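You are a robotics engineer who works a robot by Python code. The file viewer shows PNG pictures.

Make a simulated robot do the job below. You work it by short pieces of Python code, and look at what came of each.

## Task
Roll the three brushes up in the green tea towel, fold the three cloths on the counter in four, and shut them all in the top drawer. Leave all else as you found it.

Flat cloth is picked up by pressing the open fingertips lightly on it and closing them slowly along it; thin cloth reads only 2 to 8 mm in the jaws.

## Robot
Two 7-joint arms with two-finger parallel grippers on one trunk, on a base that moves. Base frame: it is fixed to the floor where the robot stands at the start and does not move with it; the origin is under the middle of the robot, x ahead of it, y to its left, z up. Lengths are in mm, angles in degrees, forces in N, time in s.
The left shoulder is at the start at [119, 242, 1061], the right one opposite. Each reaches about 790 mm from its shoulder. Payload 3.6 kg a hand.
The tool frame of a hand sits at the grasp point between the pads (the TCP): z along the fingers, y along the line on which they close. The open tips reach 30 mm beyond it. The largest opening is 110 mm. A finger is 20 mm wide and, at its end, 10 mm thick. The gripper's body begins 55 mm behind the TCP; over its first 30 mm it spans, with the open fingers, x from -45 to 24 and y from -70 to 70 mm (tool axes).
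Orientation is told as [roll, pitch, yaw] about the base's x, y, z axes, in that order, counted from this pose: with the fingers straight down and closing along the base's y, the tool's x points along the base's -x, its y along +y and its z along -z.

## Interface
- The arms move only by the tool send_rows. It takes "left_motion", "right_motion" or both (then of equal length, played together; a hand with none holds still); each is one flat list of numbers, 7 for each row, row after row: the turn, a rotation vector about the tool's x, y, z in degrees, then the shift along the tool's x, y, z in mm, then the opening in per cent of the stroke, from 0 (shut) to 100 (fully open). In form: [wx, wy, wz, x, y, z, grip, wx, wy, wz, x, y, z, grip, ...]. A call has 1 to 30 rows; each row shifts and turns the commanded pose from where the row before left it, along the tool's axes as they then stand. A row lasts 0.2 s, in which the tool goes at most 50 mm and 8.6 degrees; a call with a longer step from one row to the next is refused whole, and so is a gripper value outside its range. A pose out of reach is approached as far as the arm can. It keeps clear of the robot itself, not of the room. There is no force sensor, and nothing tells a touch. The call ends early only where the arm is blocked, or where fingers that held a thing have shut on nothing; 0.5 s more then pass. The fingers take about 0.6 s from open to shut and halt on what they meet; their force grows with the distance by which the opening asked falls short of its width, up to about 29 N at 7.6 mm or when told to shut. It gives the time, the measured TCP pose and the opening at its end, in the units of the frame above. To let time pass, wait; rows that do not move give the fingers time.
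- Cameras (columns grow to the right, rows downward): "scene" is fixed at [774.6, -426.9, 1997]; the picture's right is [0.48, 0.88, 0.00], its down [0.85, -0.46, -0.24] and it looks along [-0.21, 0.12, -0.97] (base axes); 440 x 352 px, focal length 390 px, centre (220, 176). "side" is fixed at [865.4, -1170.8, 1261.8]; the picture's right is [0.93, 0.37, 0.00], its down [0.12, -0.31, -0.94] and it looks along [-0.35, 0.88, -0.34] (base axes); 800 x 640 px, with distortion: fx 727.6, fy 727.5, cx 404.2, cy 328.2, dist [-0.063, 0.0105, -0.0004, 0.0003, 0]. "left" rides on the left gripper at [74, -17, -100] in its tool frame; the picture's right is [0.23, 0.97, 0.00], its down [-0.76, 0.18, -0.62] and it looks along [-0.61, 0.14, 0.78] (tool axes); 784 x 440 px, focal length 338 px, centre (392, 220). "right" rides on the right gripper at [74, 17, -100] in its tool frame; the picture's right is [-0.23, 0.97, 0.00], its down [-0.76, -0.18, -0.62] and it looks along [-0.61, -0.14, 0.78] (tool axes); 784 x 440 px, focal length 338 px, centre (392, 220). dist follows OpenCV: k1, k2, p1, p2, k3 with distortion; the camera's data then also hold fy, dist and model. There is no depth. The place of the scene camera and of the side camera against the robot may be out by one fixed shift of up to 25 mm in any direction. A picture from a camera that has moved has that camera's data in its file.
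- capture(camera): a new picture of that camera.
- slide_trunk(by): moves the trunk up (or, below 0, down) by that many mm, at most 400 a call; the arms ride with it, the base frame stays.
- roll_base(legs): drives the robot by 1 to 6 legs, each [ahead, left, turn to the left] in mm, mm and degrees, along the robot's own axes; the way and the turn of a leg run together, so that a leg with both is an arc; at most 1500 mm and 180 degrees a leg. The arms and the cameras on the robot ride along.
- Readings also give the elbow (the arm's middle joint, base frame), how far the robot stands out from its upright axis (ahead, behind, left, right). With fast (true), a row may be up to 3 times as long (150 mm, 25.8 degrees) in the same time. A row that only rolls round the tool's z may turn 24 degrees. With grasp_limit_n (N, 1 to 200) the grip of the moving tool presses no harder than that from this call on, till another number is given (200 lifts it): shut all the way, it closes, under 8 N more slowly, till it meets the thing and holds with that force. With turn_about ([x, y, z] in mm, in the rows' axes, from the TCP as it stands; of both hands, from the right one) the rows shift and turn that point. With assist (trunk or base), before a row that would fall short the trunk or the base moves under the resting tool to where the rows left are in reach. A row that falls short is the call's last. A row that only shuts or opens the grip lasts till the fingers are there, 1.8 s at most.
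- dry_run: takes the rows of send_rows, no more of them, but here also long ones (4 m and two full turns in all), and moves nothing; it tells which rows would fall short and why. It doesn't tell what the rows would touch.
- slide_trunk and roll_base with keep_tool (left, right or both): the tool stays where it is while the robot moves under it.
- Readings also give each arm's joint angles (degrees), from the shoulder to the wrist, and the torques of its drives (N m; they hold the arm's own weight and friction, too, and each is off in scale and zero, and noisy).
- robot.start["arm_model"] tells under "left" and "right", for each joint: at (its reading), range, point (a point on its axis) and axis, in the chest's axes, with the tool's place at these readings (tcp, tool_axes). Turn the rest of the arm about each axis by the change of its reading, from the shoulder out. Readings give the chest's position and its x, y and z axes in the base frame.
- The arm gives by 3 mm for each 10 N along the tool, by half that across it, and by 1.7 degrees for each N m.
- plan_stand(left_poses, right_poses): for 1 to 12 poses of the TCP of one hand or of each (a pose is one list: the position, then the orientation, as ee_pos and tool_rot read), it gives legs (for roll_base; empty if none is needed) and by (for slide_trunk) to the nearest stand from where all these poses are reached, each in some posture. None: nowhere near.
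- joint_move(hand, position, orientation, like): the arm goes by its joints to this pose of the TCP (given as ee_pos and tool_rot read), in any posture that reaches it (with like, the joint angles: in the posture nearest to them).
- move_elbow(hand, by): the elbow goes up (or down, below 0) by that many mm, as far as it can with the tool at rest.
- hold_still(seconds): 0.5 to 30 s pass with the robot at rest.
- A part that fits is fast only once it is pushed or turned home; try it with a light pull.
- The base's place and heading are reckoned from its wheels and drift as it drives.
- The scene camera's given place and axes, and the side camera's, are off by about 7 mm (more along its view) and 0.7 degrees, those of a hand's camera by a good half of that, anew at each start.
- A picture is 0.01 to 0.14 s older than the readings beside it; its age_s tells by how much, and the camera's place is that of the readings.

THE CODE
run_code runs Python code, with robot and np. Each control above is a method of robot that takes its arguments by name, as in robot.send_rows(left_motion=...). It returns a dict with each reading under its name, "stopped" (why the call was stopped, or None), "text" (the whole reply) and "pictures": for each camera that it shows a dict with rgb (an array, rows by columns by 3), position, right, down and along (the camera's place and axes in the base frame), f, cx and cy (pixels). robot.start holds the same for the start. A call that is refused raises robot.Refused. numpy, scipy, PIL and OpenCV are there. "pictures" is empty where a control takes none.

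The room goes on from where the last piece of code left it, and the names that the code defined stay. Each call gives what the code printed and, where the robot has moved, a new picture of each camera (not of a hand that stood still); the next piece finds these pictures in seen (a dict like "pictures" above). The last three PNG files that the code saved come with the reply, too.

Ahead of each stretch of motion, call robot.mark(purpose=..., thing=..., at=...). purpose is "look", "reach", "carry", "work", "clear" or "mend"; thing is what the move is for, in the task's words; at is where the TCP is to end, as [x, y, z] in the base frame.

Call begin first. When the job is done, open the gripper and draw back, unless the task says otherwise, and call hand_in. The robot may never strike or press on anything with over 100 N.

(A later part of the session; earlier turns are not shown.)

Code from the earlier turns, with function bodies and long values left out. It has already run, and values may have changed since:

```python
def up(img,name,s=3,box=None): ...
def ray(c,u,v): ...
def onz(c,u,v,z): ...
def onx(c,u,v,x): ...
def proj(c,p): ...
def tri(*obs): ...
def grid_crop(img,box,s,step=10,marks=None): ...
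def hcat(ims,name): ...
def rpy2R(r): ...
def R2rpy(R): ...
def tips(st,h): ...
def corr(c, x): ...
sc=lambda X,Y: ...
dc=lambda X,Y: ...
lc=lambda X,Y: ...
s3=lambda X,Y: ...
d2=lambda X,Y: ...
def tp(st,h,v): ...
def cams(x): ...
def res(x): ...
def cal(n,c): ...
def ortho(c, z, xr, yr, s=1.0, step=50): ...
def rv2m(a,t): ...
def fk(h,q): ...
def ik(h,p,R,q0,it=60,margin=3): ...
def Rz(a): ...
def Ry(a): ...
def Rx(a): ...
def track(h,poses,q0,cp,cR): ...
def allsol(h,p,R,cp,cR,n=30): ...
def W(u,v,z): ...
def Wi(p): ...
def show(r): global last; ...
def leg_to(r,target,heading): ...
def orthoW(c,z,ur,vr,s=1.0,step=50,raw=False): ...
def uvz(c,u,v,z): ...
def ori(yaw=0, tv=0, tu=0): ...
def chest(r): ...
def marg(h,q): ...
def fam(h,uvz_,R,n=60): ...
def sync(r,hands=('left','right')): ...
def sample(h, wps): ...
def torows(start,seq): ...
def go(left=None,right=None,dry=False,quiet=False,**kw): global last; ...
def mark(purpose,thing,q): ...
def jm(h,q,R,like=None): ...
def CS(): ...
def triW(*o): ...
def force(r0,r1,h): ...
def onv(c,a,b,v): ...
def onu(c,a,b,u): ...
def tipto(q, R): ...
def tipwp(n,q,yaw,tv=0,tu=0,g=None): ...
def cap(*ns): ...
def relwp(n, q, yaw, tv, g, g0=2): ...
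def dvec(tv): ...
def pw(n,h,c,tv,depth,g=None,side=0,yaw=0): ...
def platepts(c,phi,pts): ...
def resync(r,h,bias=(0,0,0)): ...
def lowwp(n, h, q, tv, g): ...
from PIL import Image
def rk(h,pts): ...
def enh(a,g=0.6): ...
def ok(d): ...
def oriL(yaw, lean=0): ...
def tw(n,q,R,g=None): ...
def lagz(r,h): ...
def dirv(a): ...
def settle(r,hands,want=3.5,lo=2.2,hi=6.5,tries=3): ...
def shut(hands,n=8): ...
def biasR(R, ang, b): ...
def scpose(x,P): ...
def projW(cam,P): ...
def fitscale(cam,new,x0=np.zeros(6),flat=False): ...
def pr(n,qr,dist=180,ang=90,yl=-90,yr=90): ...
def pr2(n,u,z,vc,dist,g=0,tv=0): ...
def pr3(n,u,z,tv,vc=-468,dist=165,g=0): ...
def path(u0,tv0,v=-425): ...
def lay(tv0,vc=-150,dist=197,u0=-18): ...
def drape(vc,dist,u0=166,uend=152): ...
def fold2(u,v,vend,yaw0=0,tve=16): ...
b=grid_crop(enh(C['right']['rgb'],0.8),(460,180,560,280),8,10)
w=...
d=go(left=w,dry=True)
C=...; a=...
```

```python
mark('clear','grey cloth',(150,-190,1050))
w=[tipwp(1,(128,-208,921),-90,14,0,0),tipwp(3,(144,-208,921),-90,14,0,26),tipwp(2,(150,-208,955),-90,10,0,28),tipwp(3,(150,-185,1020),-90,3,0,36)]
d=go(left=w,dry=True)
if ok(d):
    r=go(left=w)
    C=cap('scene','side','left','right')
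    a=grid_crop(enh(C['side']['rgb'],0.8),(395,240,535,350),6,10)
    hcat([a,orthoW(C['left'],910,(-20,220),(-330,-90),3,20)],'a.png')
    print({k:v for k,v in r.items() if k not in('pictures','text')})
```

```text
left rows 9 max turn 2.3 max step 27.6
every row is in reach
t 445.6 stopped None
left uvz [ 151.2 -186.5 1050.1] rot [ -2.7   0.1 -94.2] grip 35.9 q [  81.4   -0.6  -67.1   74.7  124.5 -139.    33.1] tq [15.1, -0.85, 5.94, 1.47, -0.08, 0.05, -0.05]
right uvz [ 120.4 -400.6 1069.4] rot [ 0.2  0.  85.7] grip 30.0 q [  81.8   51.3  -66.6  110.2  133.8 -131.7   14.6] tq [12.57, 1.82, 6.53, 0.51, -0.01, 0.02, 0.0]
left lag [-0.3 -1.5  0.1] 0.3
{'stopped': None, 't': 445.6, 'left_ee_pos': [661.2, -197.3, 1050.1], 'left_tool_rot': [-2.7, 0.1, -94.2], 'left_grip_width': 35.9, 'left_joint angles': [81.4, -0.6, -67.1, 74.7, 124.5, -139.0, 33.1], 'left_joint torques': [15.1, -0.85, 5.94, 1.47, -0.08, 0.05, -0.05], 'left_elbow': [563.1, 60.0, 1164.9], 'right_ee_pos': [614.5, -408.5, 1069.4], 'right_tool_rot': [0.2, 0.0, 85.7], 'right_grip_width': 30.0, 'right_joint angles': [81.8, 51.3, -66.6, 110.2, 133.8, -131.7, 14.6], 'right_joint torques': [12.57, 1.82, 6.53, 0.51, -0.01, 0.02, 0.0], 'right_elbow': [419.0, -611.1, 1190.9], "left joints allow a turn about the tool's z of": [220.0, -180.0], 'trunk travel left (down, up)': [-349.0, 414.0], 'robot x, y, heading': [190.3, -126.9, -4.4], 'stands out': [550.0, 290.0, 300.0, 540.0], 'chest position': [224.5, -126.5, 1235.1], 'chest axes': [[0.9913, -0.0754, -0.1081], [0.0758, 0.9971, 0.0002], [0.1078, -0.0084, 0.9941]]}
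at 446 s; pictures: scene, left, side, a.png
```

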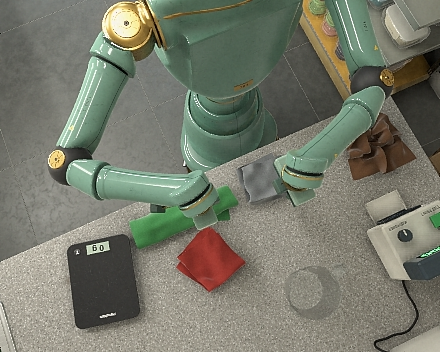

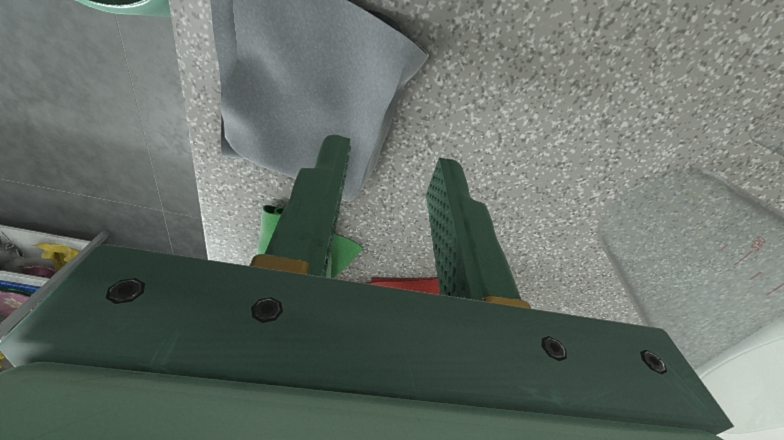

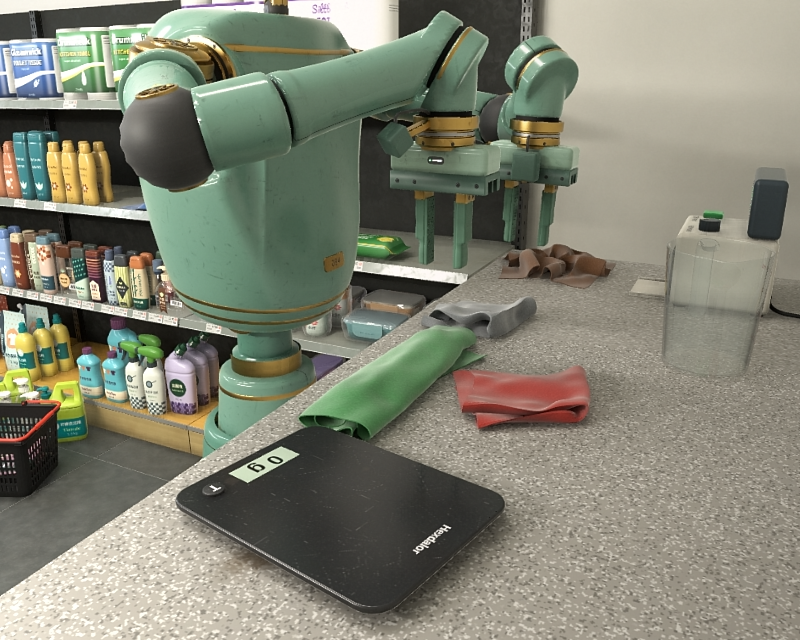

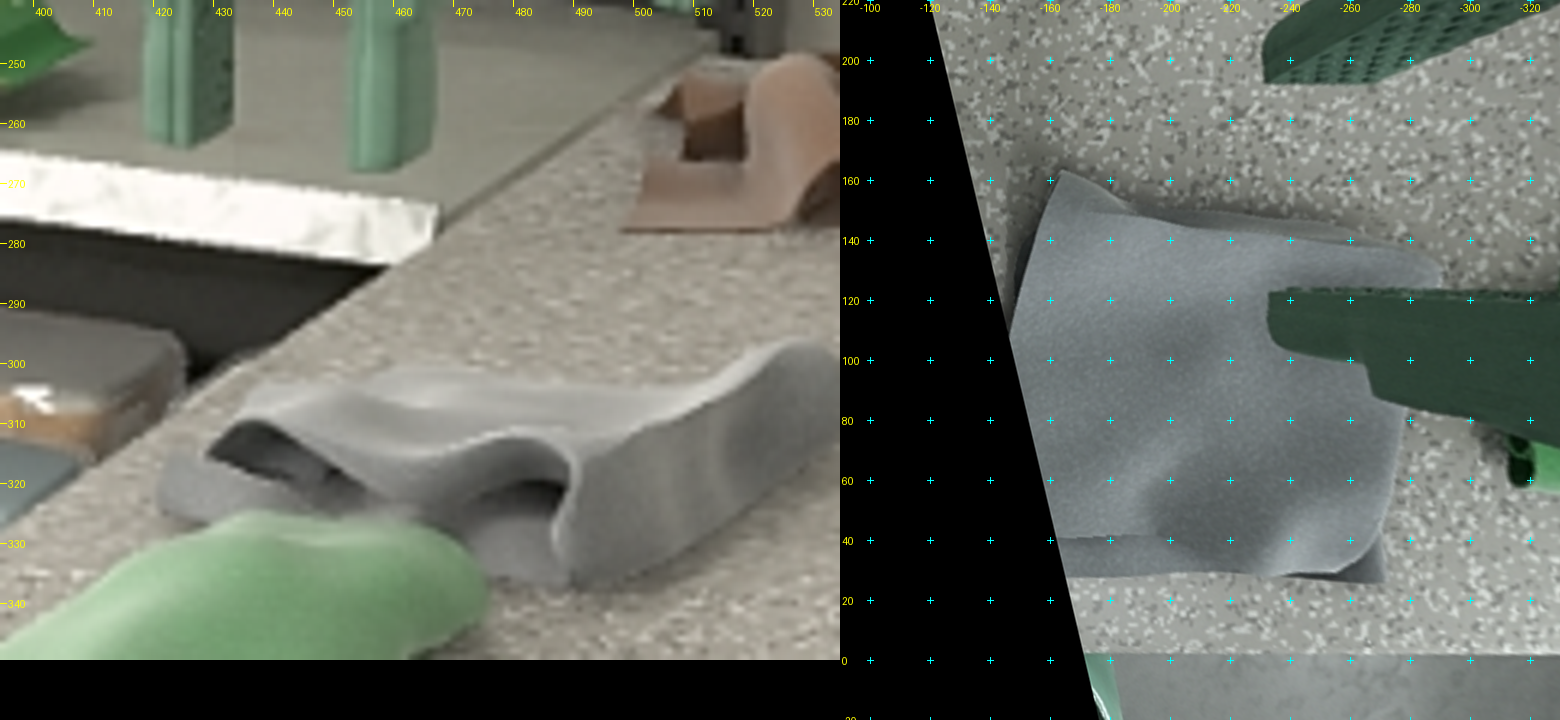

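```python
grid_crop(enh(C['scene']['rgb'],0.8),(280,0,440,200),5,10).save('a.png')
grid_crop(enh(C['side']['rgb'],0.7),(340,0,680,360),3,20).save('b.png')
grid_crop(enh(C['side']['rgb'],0.7),(0,0,360,500),2.4,20).save('c.png')
```

```text
at 446 s; pictures: a.png, b.png, c.png
```

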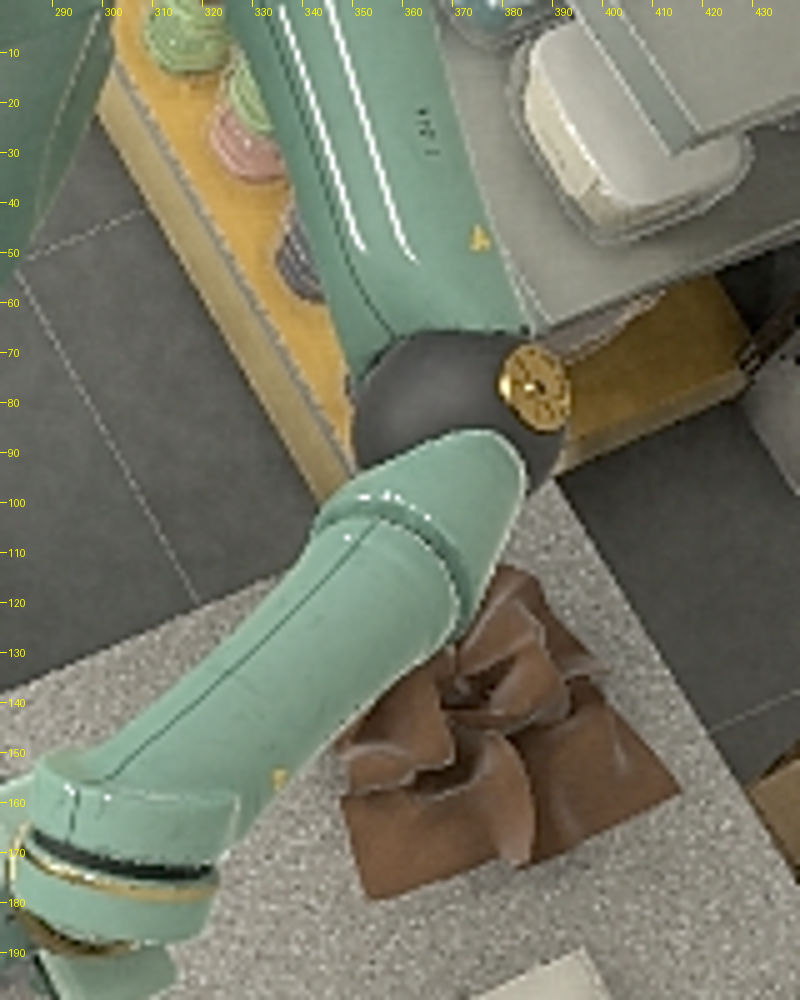

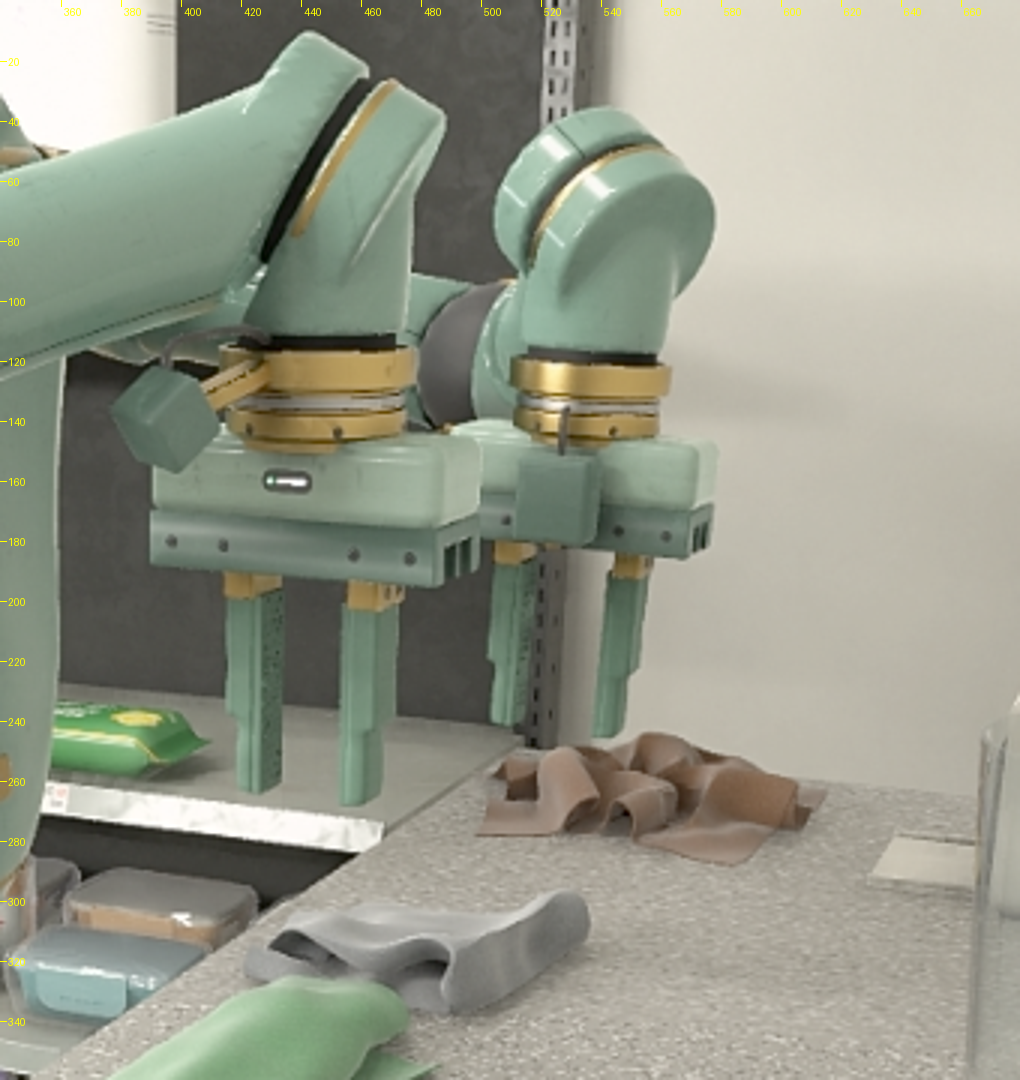

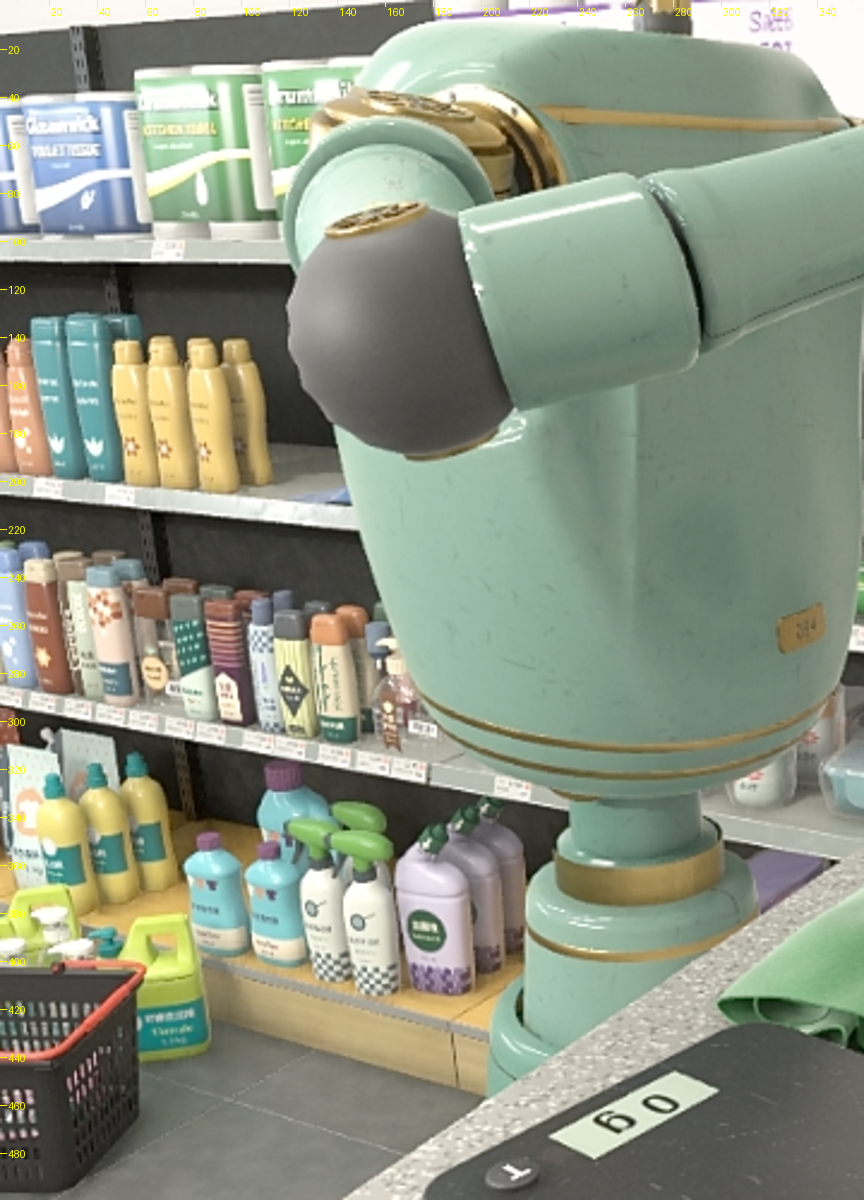

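```python
print(triW((C['scene'],419,27),(C['side'],467,274)))
print(uvz(C['scene'],299,23,0),uvz(C['scene'],343,100,0),uvz(C['scene'],391,95,0),uvz(C['scene'],427,80,0))
print(uvz(C['side'],85,425,0),uvz(C['side'],200,455,0))
print(Wi(r['left_elbow']),Wi(r['right_elbow']))
```

```text
(array([-210.9,  553.1,  753. ]), [3.0, 3.0])
[-821.   538.8    0. ] [-293.5  537.9    0. ] [-210.6  787.4    0. ] [-206.1 1009.6    0. ]
[-1736.1   536.8     0. ] [-1183.2   548.5     0. ]
[  34.2   62.7 1164.9] [ -59.4 -617.3 1190.9]
at 446 s; pictures: none, as the robot has not moved
```

```python
mark('reach','brown cloth',(185,175,1010))
leg=leg_to(r,W(-324,-12,0)[:2],-4.28);print(leg)
r=robot.roll_base(legs=[leg]);print(r['stopped'],r['robot x, y, heading']);show(r)
resync(r,'left');resync(r,'right')
C=cap('scene','side','left','right')
hcat([orthoW(C['scene'],908,(-50,350),(-150,280),2,50),orthoW(C['left'],908,(-50,350),(-350,80),2,50)],'a.png')
```

```text
[-0.5481275275622697, 139.4722684170245, 0.1200000000000001]
None [196.7, 15.9, -4.2]
t 447.3 stopped None
left uvz [ 150.6  -44.3 1049.8] rot [ -2.8   0.1 -94. ] grip 35.9 q [  81.3   -0.6  -67.1   74.5  124.5 -139.    33.1] tq [14.93, -1.27, 6.01, 2.01, 0.01, 0.11, -0.16]
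right uvz [ 120.3 -258.4 1069.8] rot [ 0.1  0.1 85.9] grip 30.0 q [  81.7   51.4  -66.6  110.2  133.8 -131.7   14.6] tq [12.54, 1.61, 6.42, 0.7, -0.01, -0.06, 0.04]
at 447 s; pictures: scene, right, left, side, a.png
```

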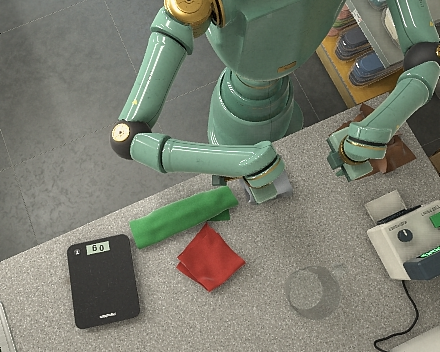

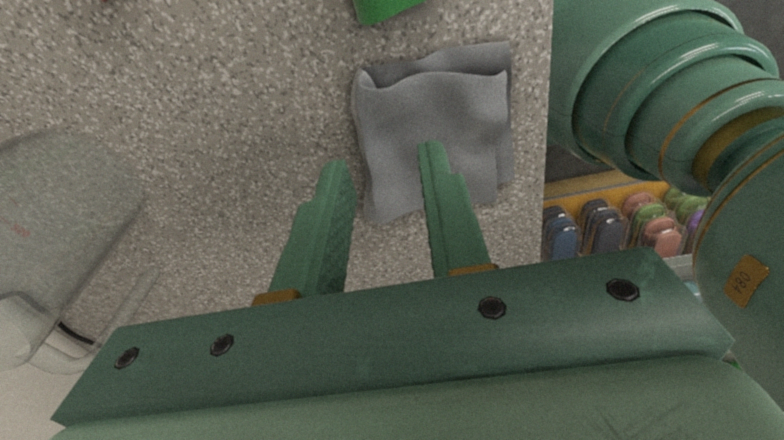

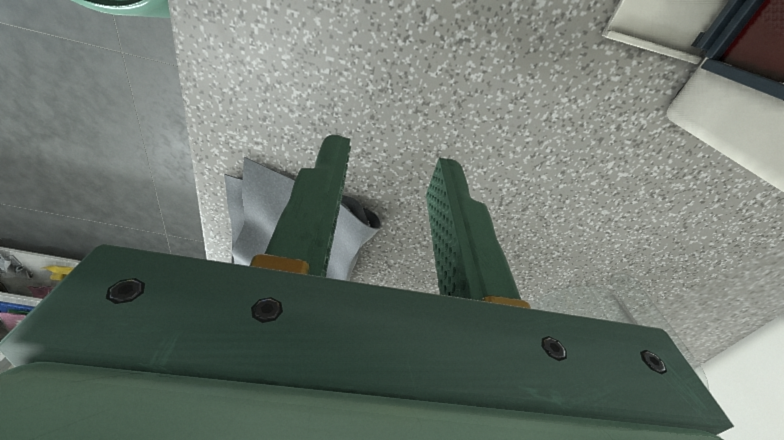

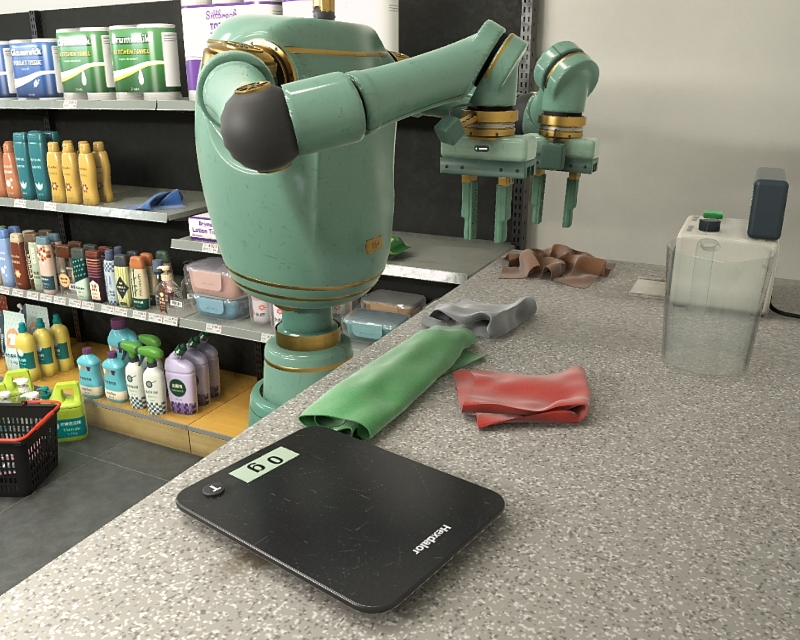

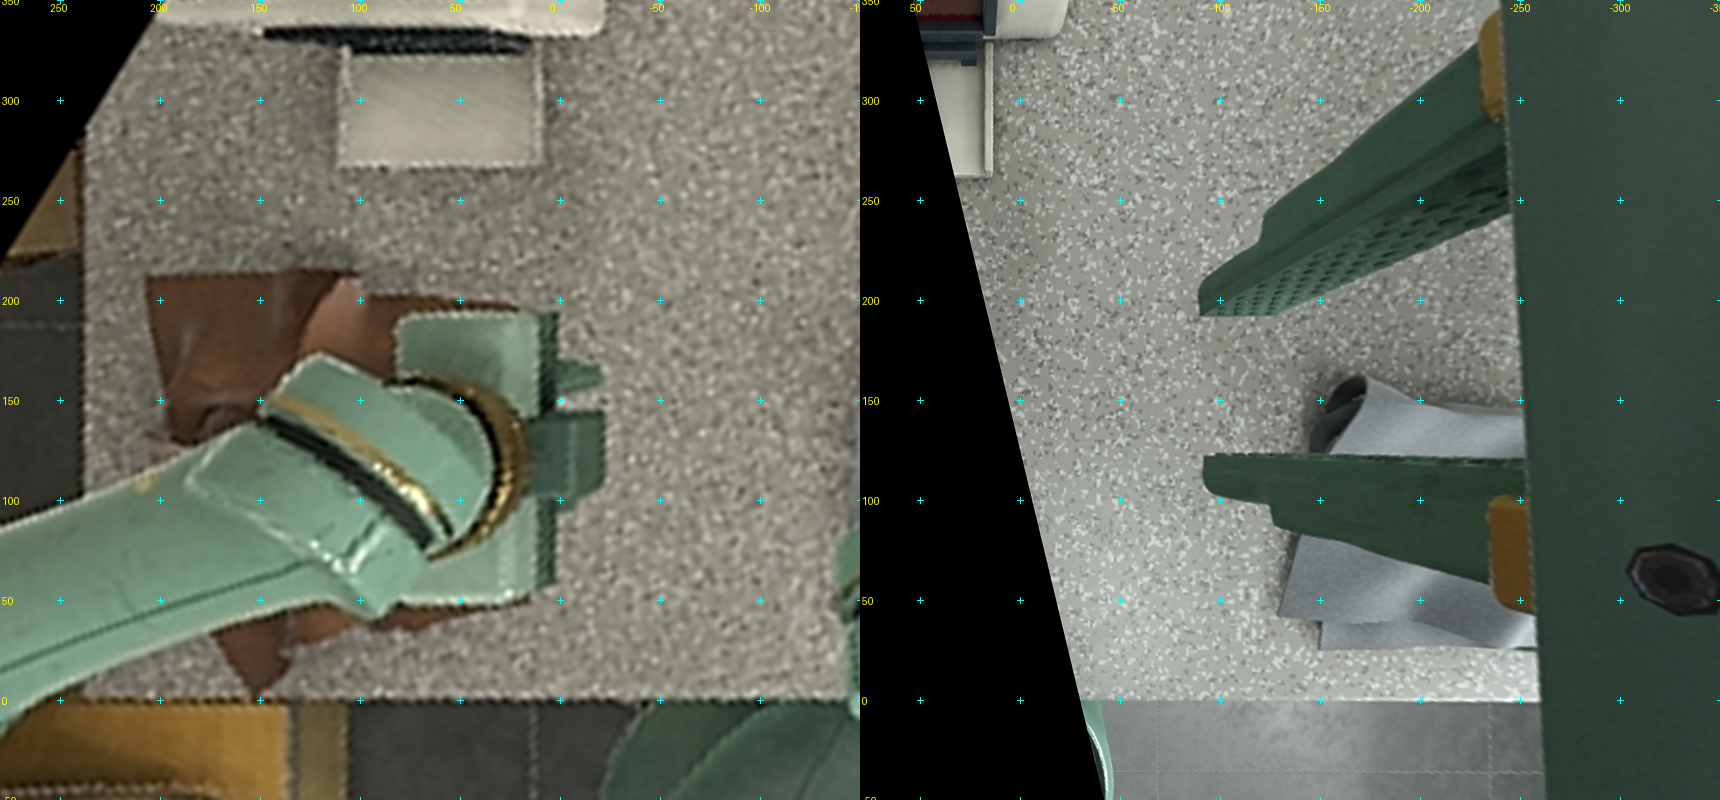

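```python
mark('reach','brown cloth',(187,178,935))
wl=[tipwp(7,(180,165,1005),-90,0,0,44),tipwp(2,(187,180,970),-90,0,0,44)]
wr=[tipwp(7,(170,25,1010),90,0,0,44),tipwp(2,(178,40,973),90,0,0,44)]
d=go(left=wl,right=wr,dry=True)
if ok(d):
    r=go(left=wl,right=wr)
    C=cap('scene','side','left','right')
    hcat([orthoW(C['left'],907,(100,280),(80,260),4,20),orthoW(C['right'],910,(100,280),(-40,140),4,20)],'a.png')
    print(Wi(r['left_elbow']))
```

```text
left rows 9 max turn 0.4 max step 38.7
right rows 9 max turn 0.0 max step 53.3
every row is in reach
right rows 9 max turn 0.0 max step 53.3
Traceback (most recent call last):
  File "code143", line 6, in <module>
    r=go(left=wl,right=wr)
  File "code12", line 35, in go
    if not dry: assert ms<=50 and all((np.linalg.norm(w[:3])<=8.6) for w in a)
                       ^^^^^^^^^^^^^^^^^^^^^^^^^^^^^^^^^^^^^^^^^^^^^^^^^^^^^^^
AssertionError
at 447 s; pictures: scene, side
```

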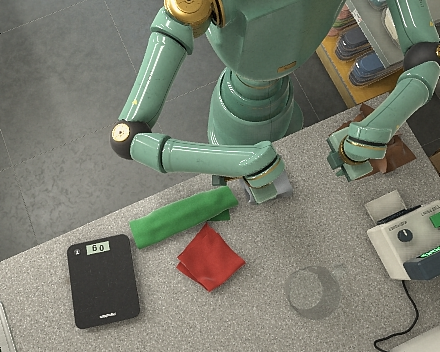

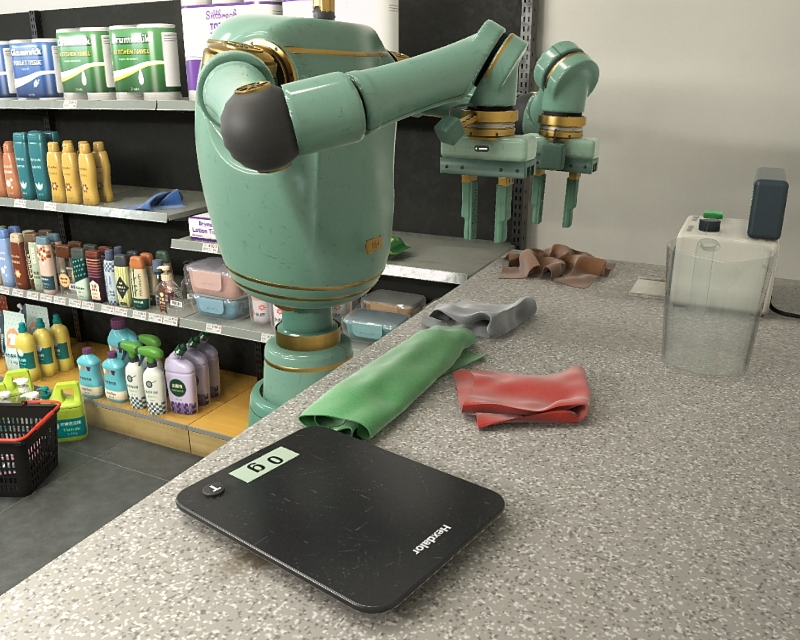

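```python
wl=[tipwp(8,(180,165,1005),-90,0,0,44),tipwp(2,(187,180,970),-90,0,0,44)]
wr=[tipwp(8,(170,25,1010),90,0,0,44),tipwp(2,(178,40,973),90,0,0,44)]
d=go(left=wl,right=wr,dry=True)
if ok(d):
    r=go(left=wl,right=wr)
    C=cap('scene','side','left','right')
    hcat([orthoW(C['left'],907,(100,280),(80,260),4,20),orthoW(C['right'],910,(100,280),(-40,140),4,20)],'a.png')
    print(Wi(r['left_elbow']))
```

```text
left rows 10 max turn 0.4 max step 33.8
right rows 10 max turn 0.0 max step 46.6
every row is in reach
t 449.6 stopped None
left uvz [ 187.3  180.2 1000.2] rot [ -0.3   0.1 -94.5] grip 44.8 q [  67.7   30.3  -55.4   90.5  117.5 -138.3   11.1] tq [14.25, 0.86, 6.29, 2.52, -0.06, 0.0, -0.08]
right uvz [ 177.7   40.3 1002.9] rot [ 0.2 -0.2 86. ] grip 44.0 q [  80.5   -2.6  -73.1   66.1  111.1 -122.8   17. ] tq [15.54, -0.77, 5.74, 3.4, -0.06, 0.1, 0.05]
left lag [0.3 0.2 0.2] 0.4
right lag [-0.3  0.3 -0.1] 0.4
[ -16.   370.7 1114.8]
at 450 s; pictures: scene, right, left, side, a.png
```

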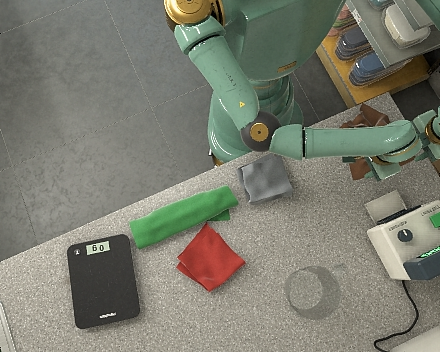

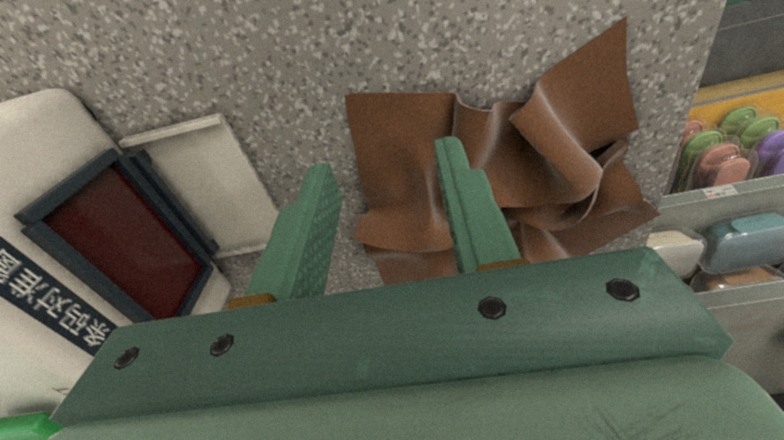

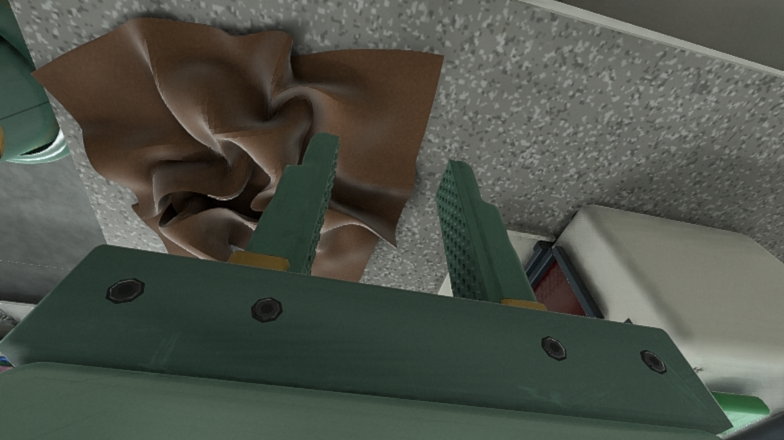

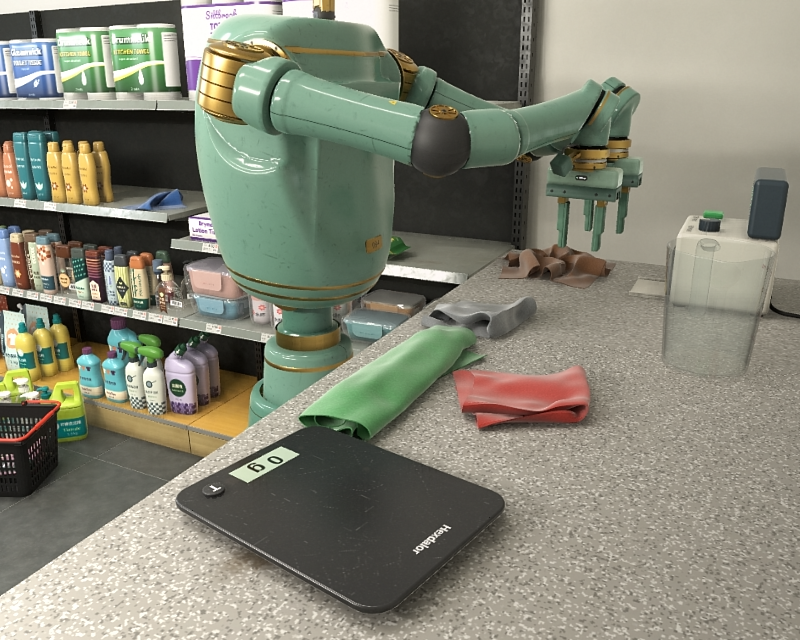

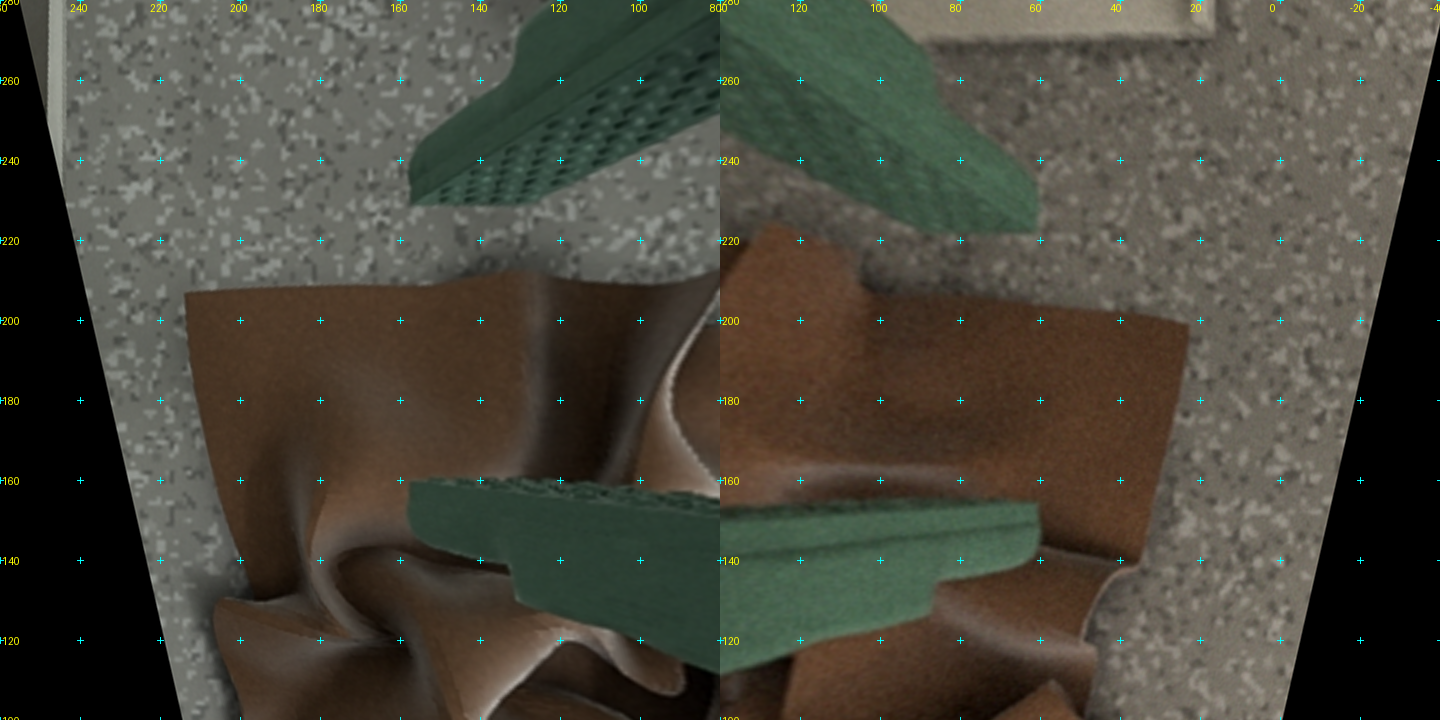

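```python
RL=biasR(ori(-90),0,0.5);RR=ori(83)
mark('reach','brown cloth',(181,191,933))
r=go(left=[tw(2,(181,191,925),RL,44),tw(2,(181,191,903),RL,44)],right=[tw(2,(176.5,49,928),RR,44),tw(2,(176.5,49,906.5),RR,44)])
r=settle(r,['left','right'])
print(lagz(r,'left'),lagz(r,'right'))
C=cap('left','right')
hcat([Image.fromarray(C['left']['rgb']),Image.fromarray(C['right']['rgb'])],'a.png')
```

```text
t 450.9 stopped None
left uvz [180.4 189.7 936.5] rot [ -0.3   0.  -94.6] grip 44.8 q [  57.    29.3  -50.3   89.4  104.  -132.5    1.9] tq [10.58, 1.99, 3.83, 1.21, -0.02, 0.01, -0.13]
right uvz [176.2  48.7 942.1] rot [-0.3 -0.3 78.9] grip 44.0 q [  74.5   -4.7  -74.9   61.4  100.6 -114.1   16.9] tq [10.4, -0.23, 2.11, 1.49, 0.26, -0.02, 0.07]
left lag [-0.8 -1.3  3.5] 0.4
right lag [-0.3 -0.3  5.6] 0.5
3.5011423080753725 5.600000000000363
at 451 s; pictures: scene, right, left, side, a.png
```

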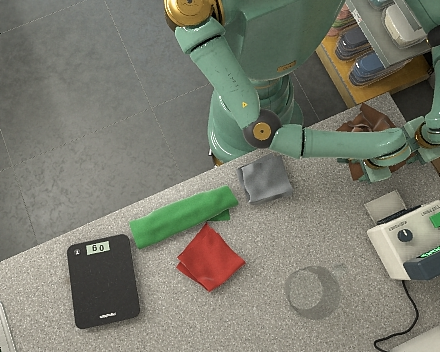

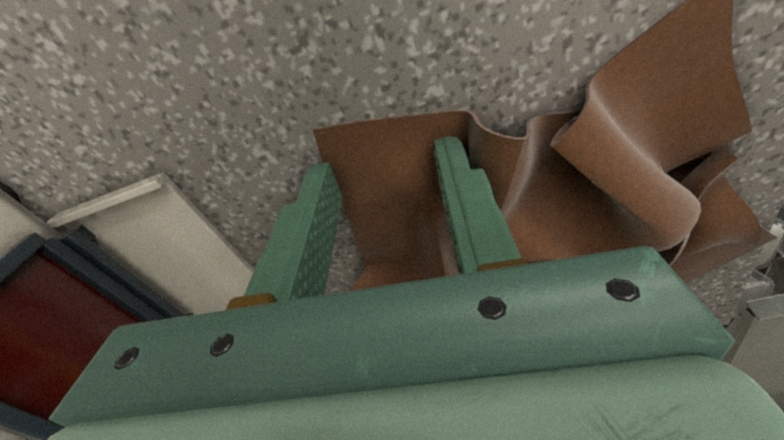

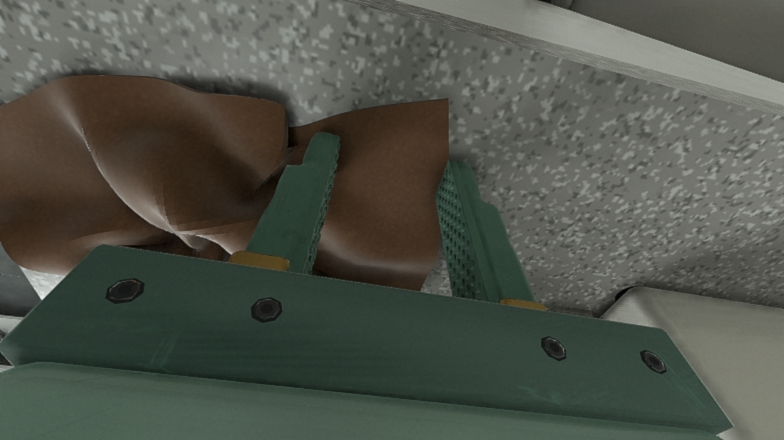

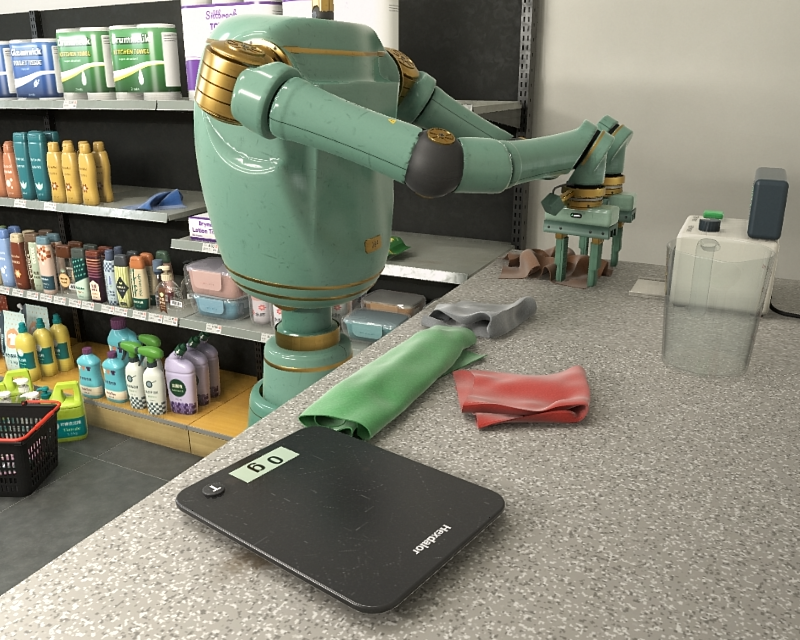

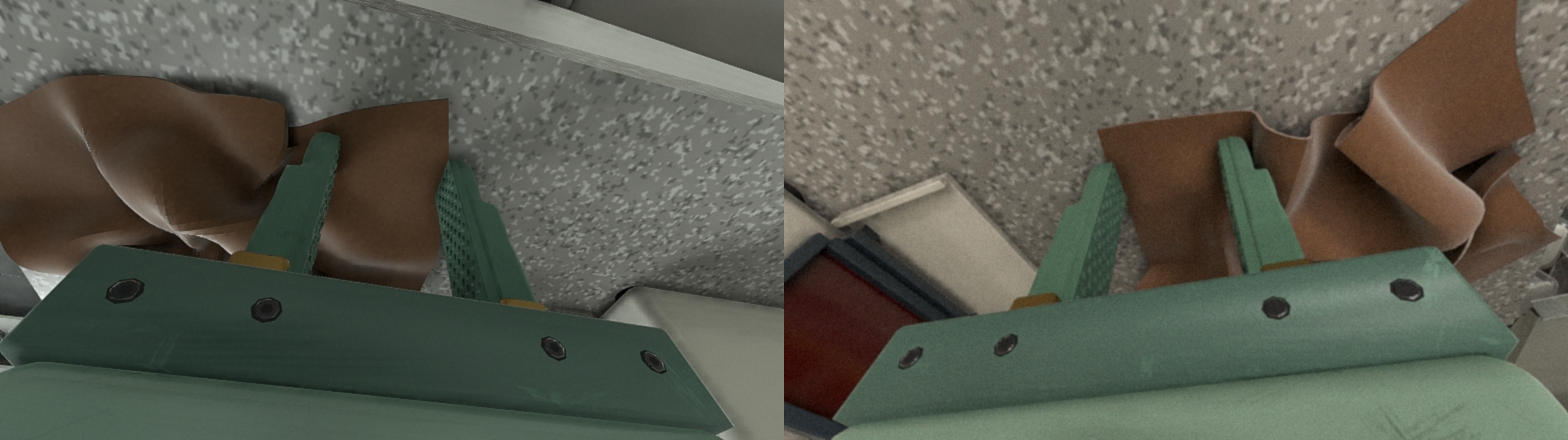

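```python
r=go(left=[tw(1,(181,191,902),RL,42),(7,None,None,0),(2,None,None,0)],right=[(8,None,None,0),(2,None,None,0)])
C=cap('left','right')
hcat([grid_crop(C['left']['rgb'],(280,40,520,260),3,50),grid_crop(C['right']['rgb'],(280,40,520,260),3,50)],'a.png')
```

```text
t 458.2 stopped None
left uvz [180.6 189.7 936.3] rot [ -0.5   0.  -94.4] grip 0.0 q [  57.2   29.3  -50.4   89.2  104.3 -132.5    1.9] tq [10.63, 1.58, 3.86, 1.89, 0.03, 0.04, -0.17]
right uvz [175.1  48.9 942.2] rot [ 0.  -0.4 78.7] grip 6.8 q [  74.6   -4.7  -74.8   61.3  100.9 -114.3   17.2] tq [10.86, -0.6, 2.36, 1.16, -0.2, -0.03, -0.02]
left lag [-0.6 -1.3  4.3] 0.1
right lag [-1.4 -0.1  5.7] 0.4
at 458 s; pictures: scene, right, left, side, a.png
```

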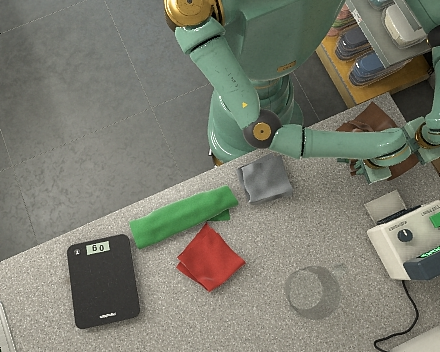

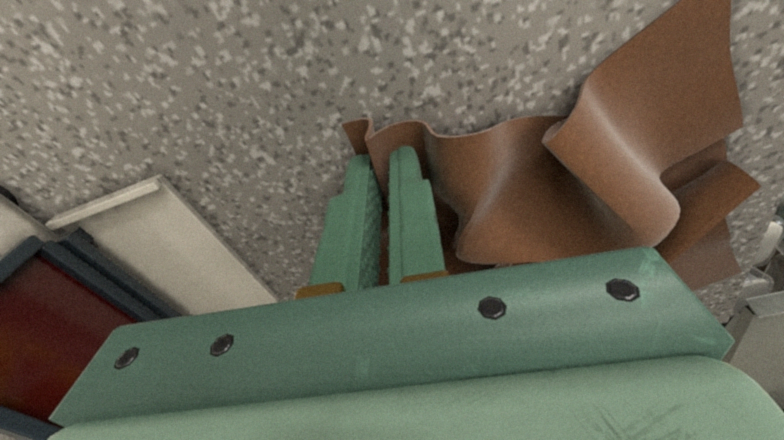

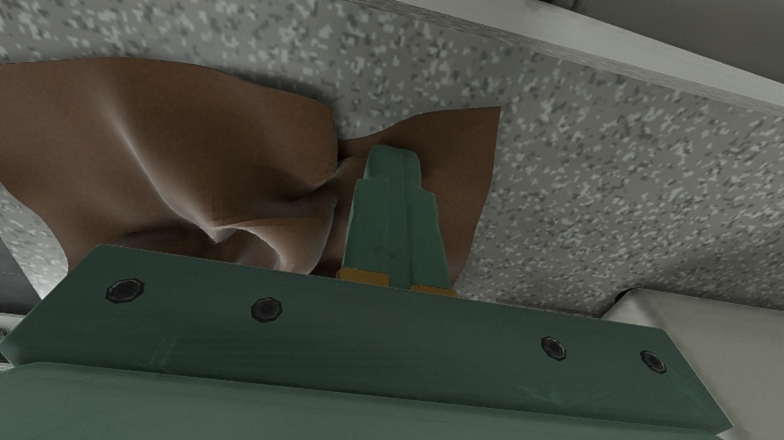

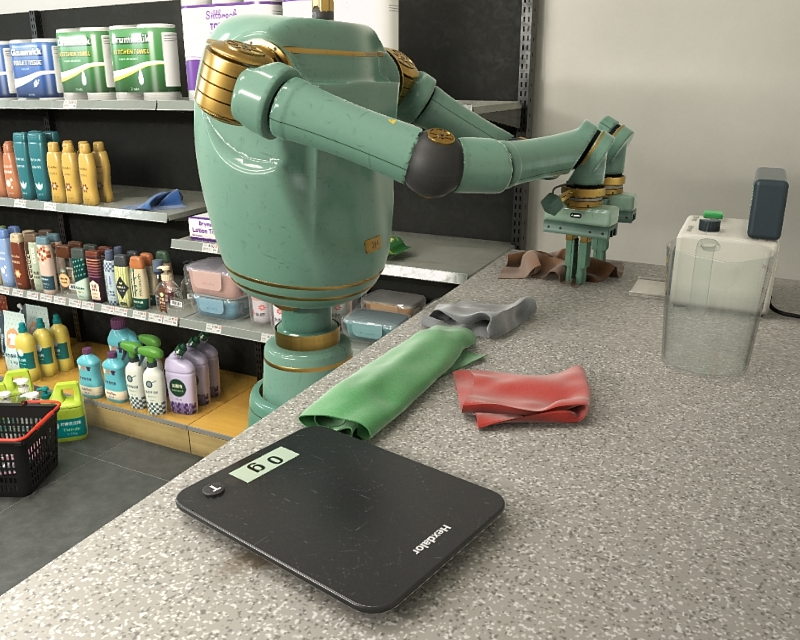

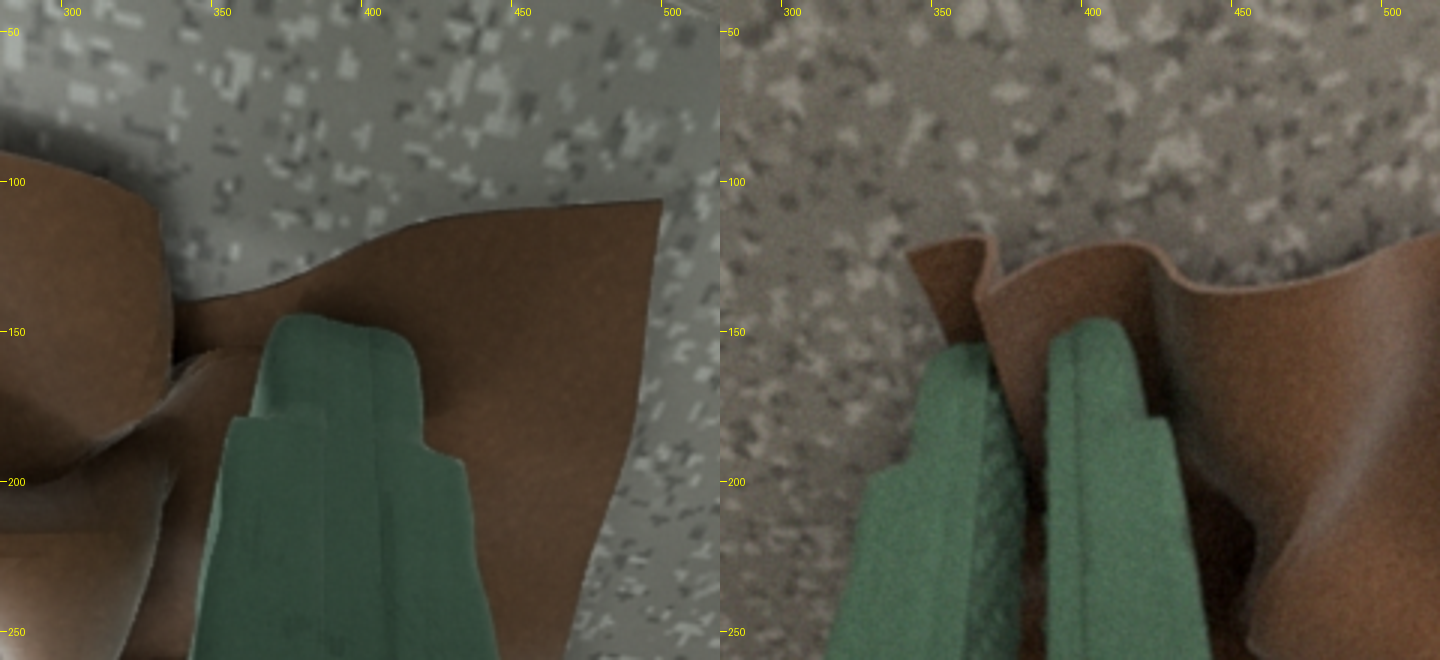

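```python
for p in [(500,106),(492,180),(468,260),(420,112),(380,127),(340,140),(332,110),(350,156)]:
    print(p,uvz(C['left'],*p,906.5))
orthoW(C['left'],907,(120,260),(110,250),5,20).save('a.png')
```

```text
(500, 106) [213.9 223.9 906.5]
(492, 180) [224.1 193.  906.5]
(468, 260) [231.7 144.2 906.5]
(420, 112) [185.5 215.  906.5]
(380, 127) [172.  205.7 906.5]
(340, 140) [157.5 196.8 906.5]
(332, 110) [153.  208.3 906.5]
(350, 156) [162.5 190.6 906.5]
at 458 s; pictures: a.png
```

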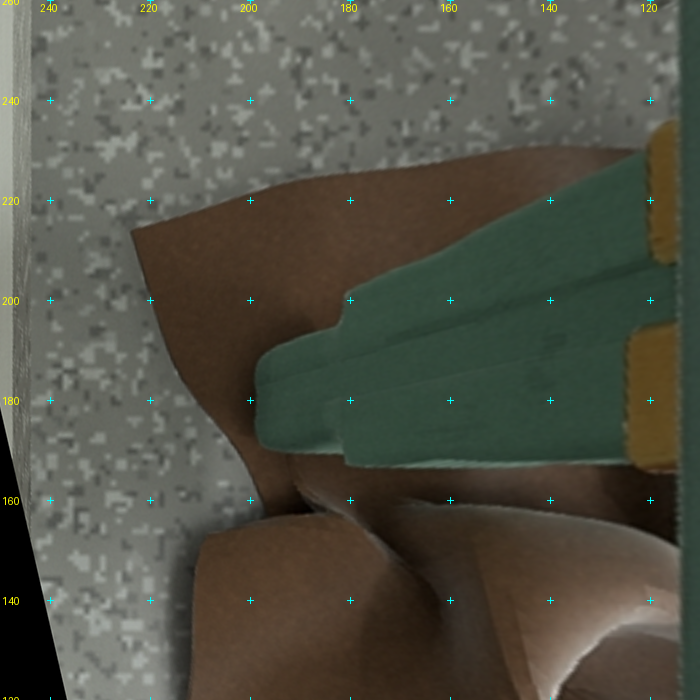

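```python
mark('mend','brown cloth',(198,195,955))
RL=biasR(ori(-74),0,1.0)
r=go(left=[tw(2,(183,191,922),ori(-87),10),tw(3,(198,195,928),RL,40)])
C=cap('left','right')
hcat([grid_crop(enh(C['left']['rgb'],0.7),(240,40,540,280),3,50),orthoW(C['left'],907,(120,260),(110,250),5,20)],'a.png')
```

```text
t 460.4 stopped None
left uvz [198.7 195.  957.9] rot [ -0.9   0.3 -78.6] grip 40.0 q [  62.4   28.8  -52.1   84.7  108.  -133.5   16.8] tq [13.99, 1.2, 6.06, 2.35, -0.02, 0.03, -0.17]
right uvz [175.3  48.9 942.2] rot [ 0.1 -0.3 78.7] grip 6.8 q [  74.6   -4.8  -74.8   61.2  101.1 -114.4   17.2] tq [10.77, -0.22, 2.32, 1.04, -0.5, -0.01, -0.01]
left lag [ 0.2 -0.  -0.1] 0.3
at 460 s; pictures: scene, left, side, a.png
```

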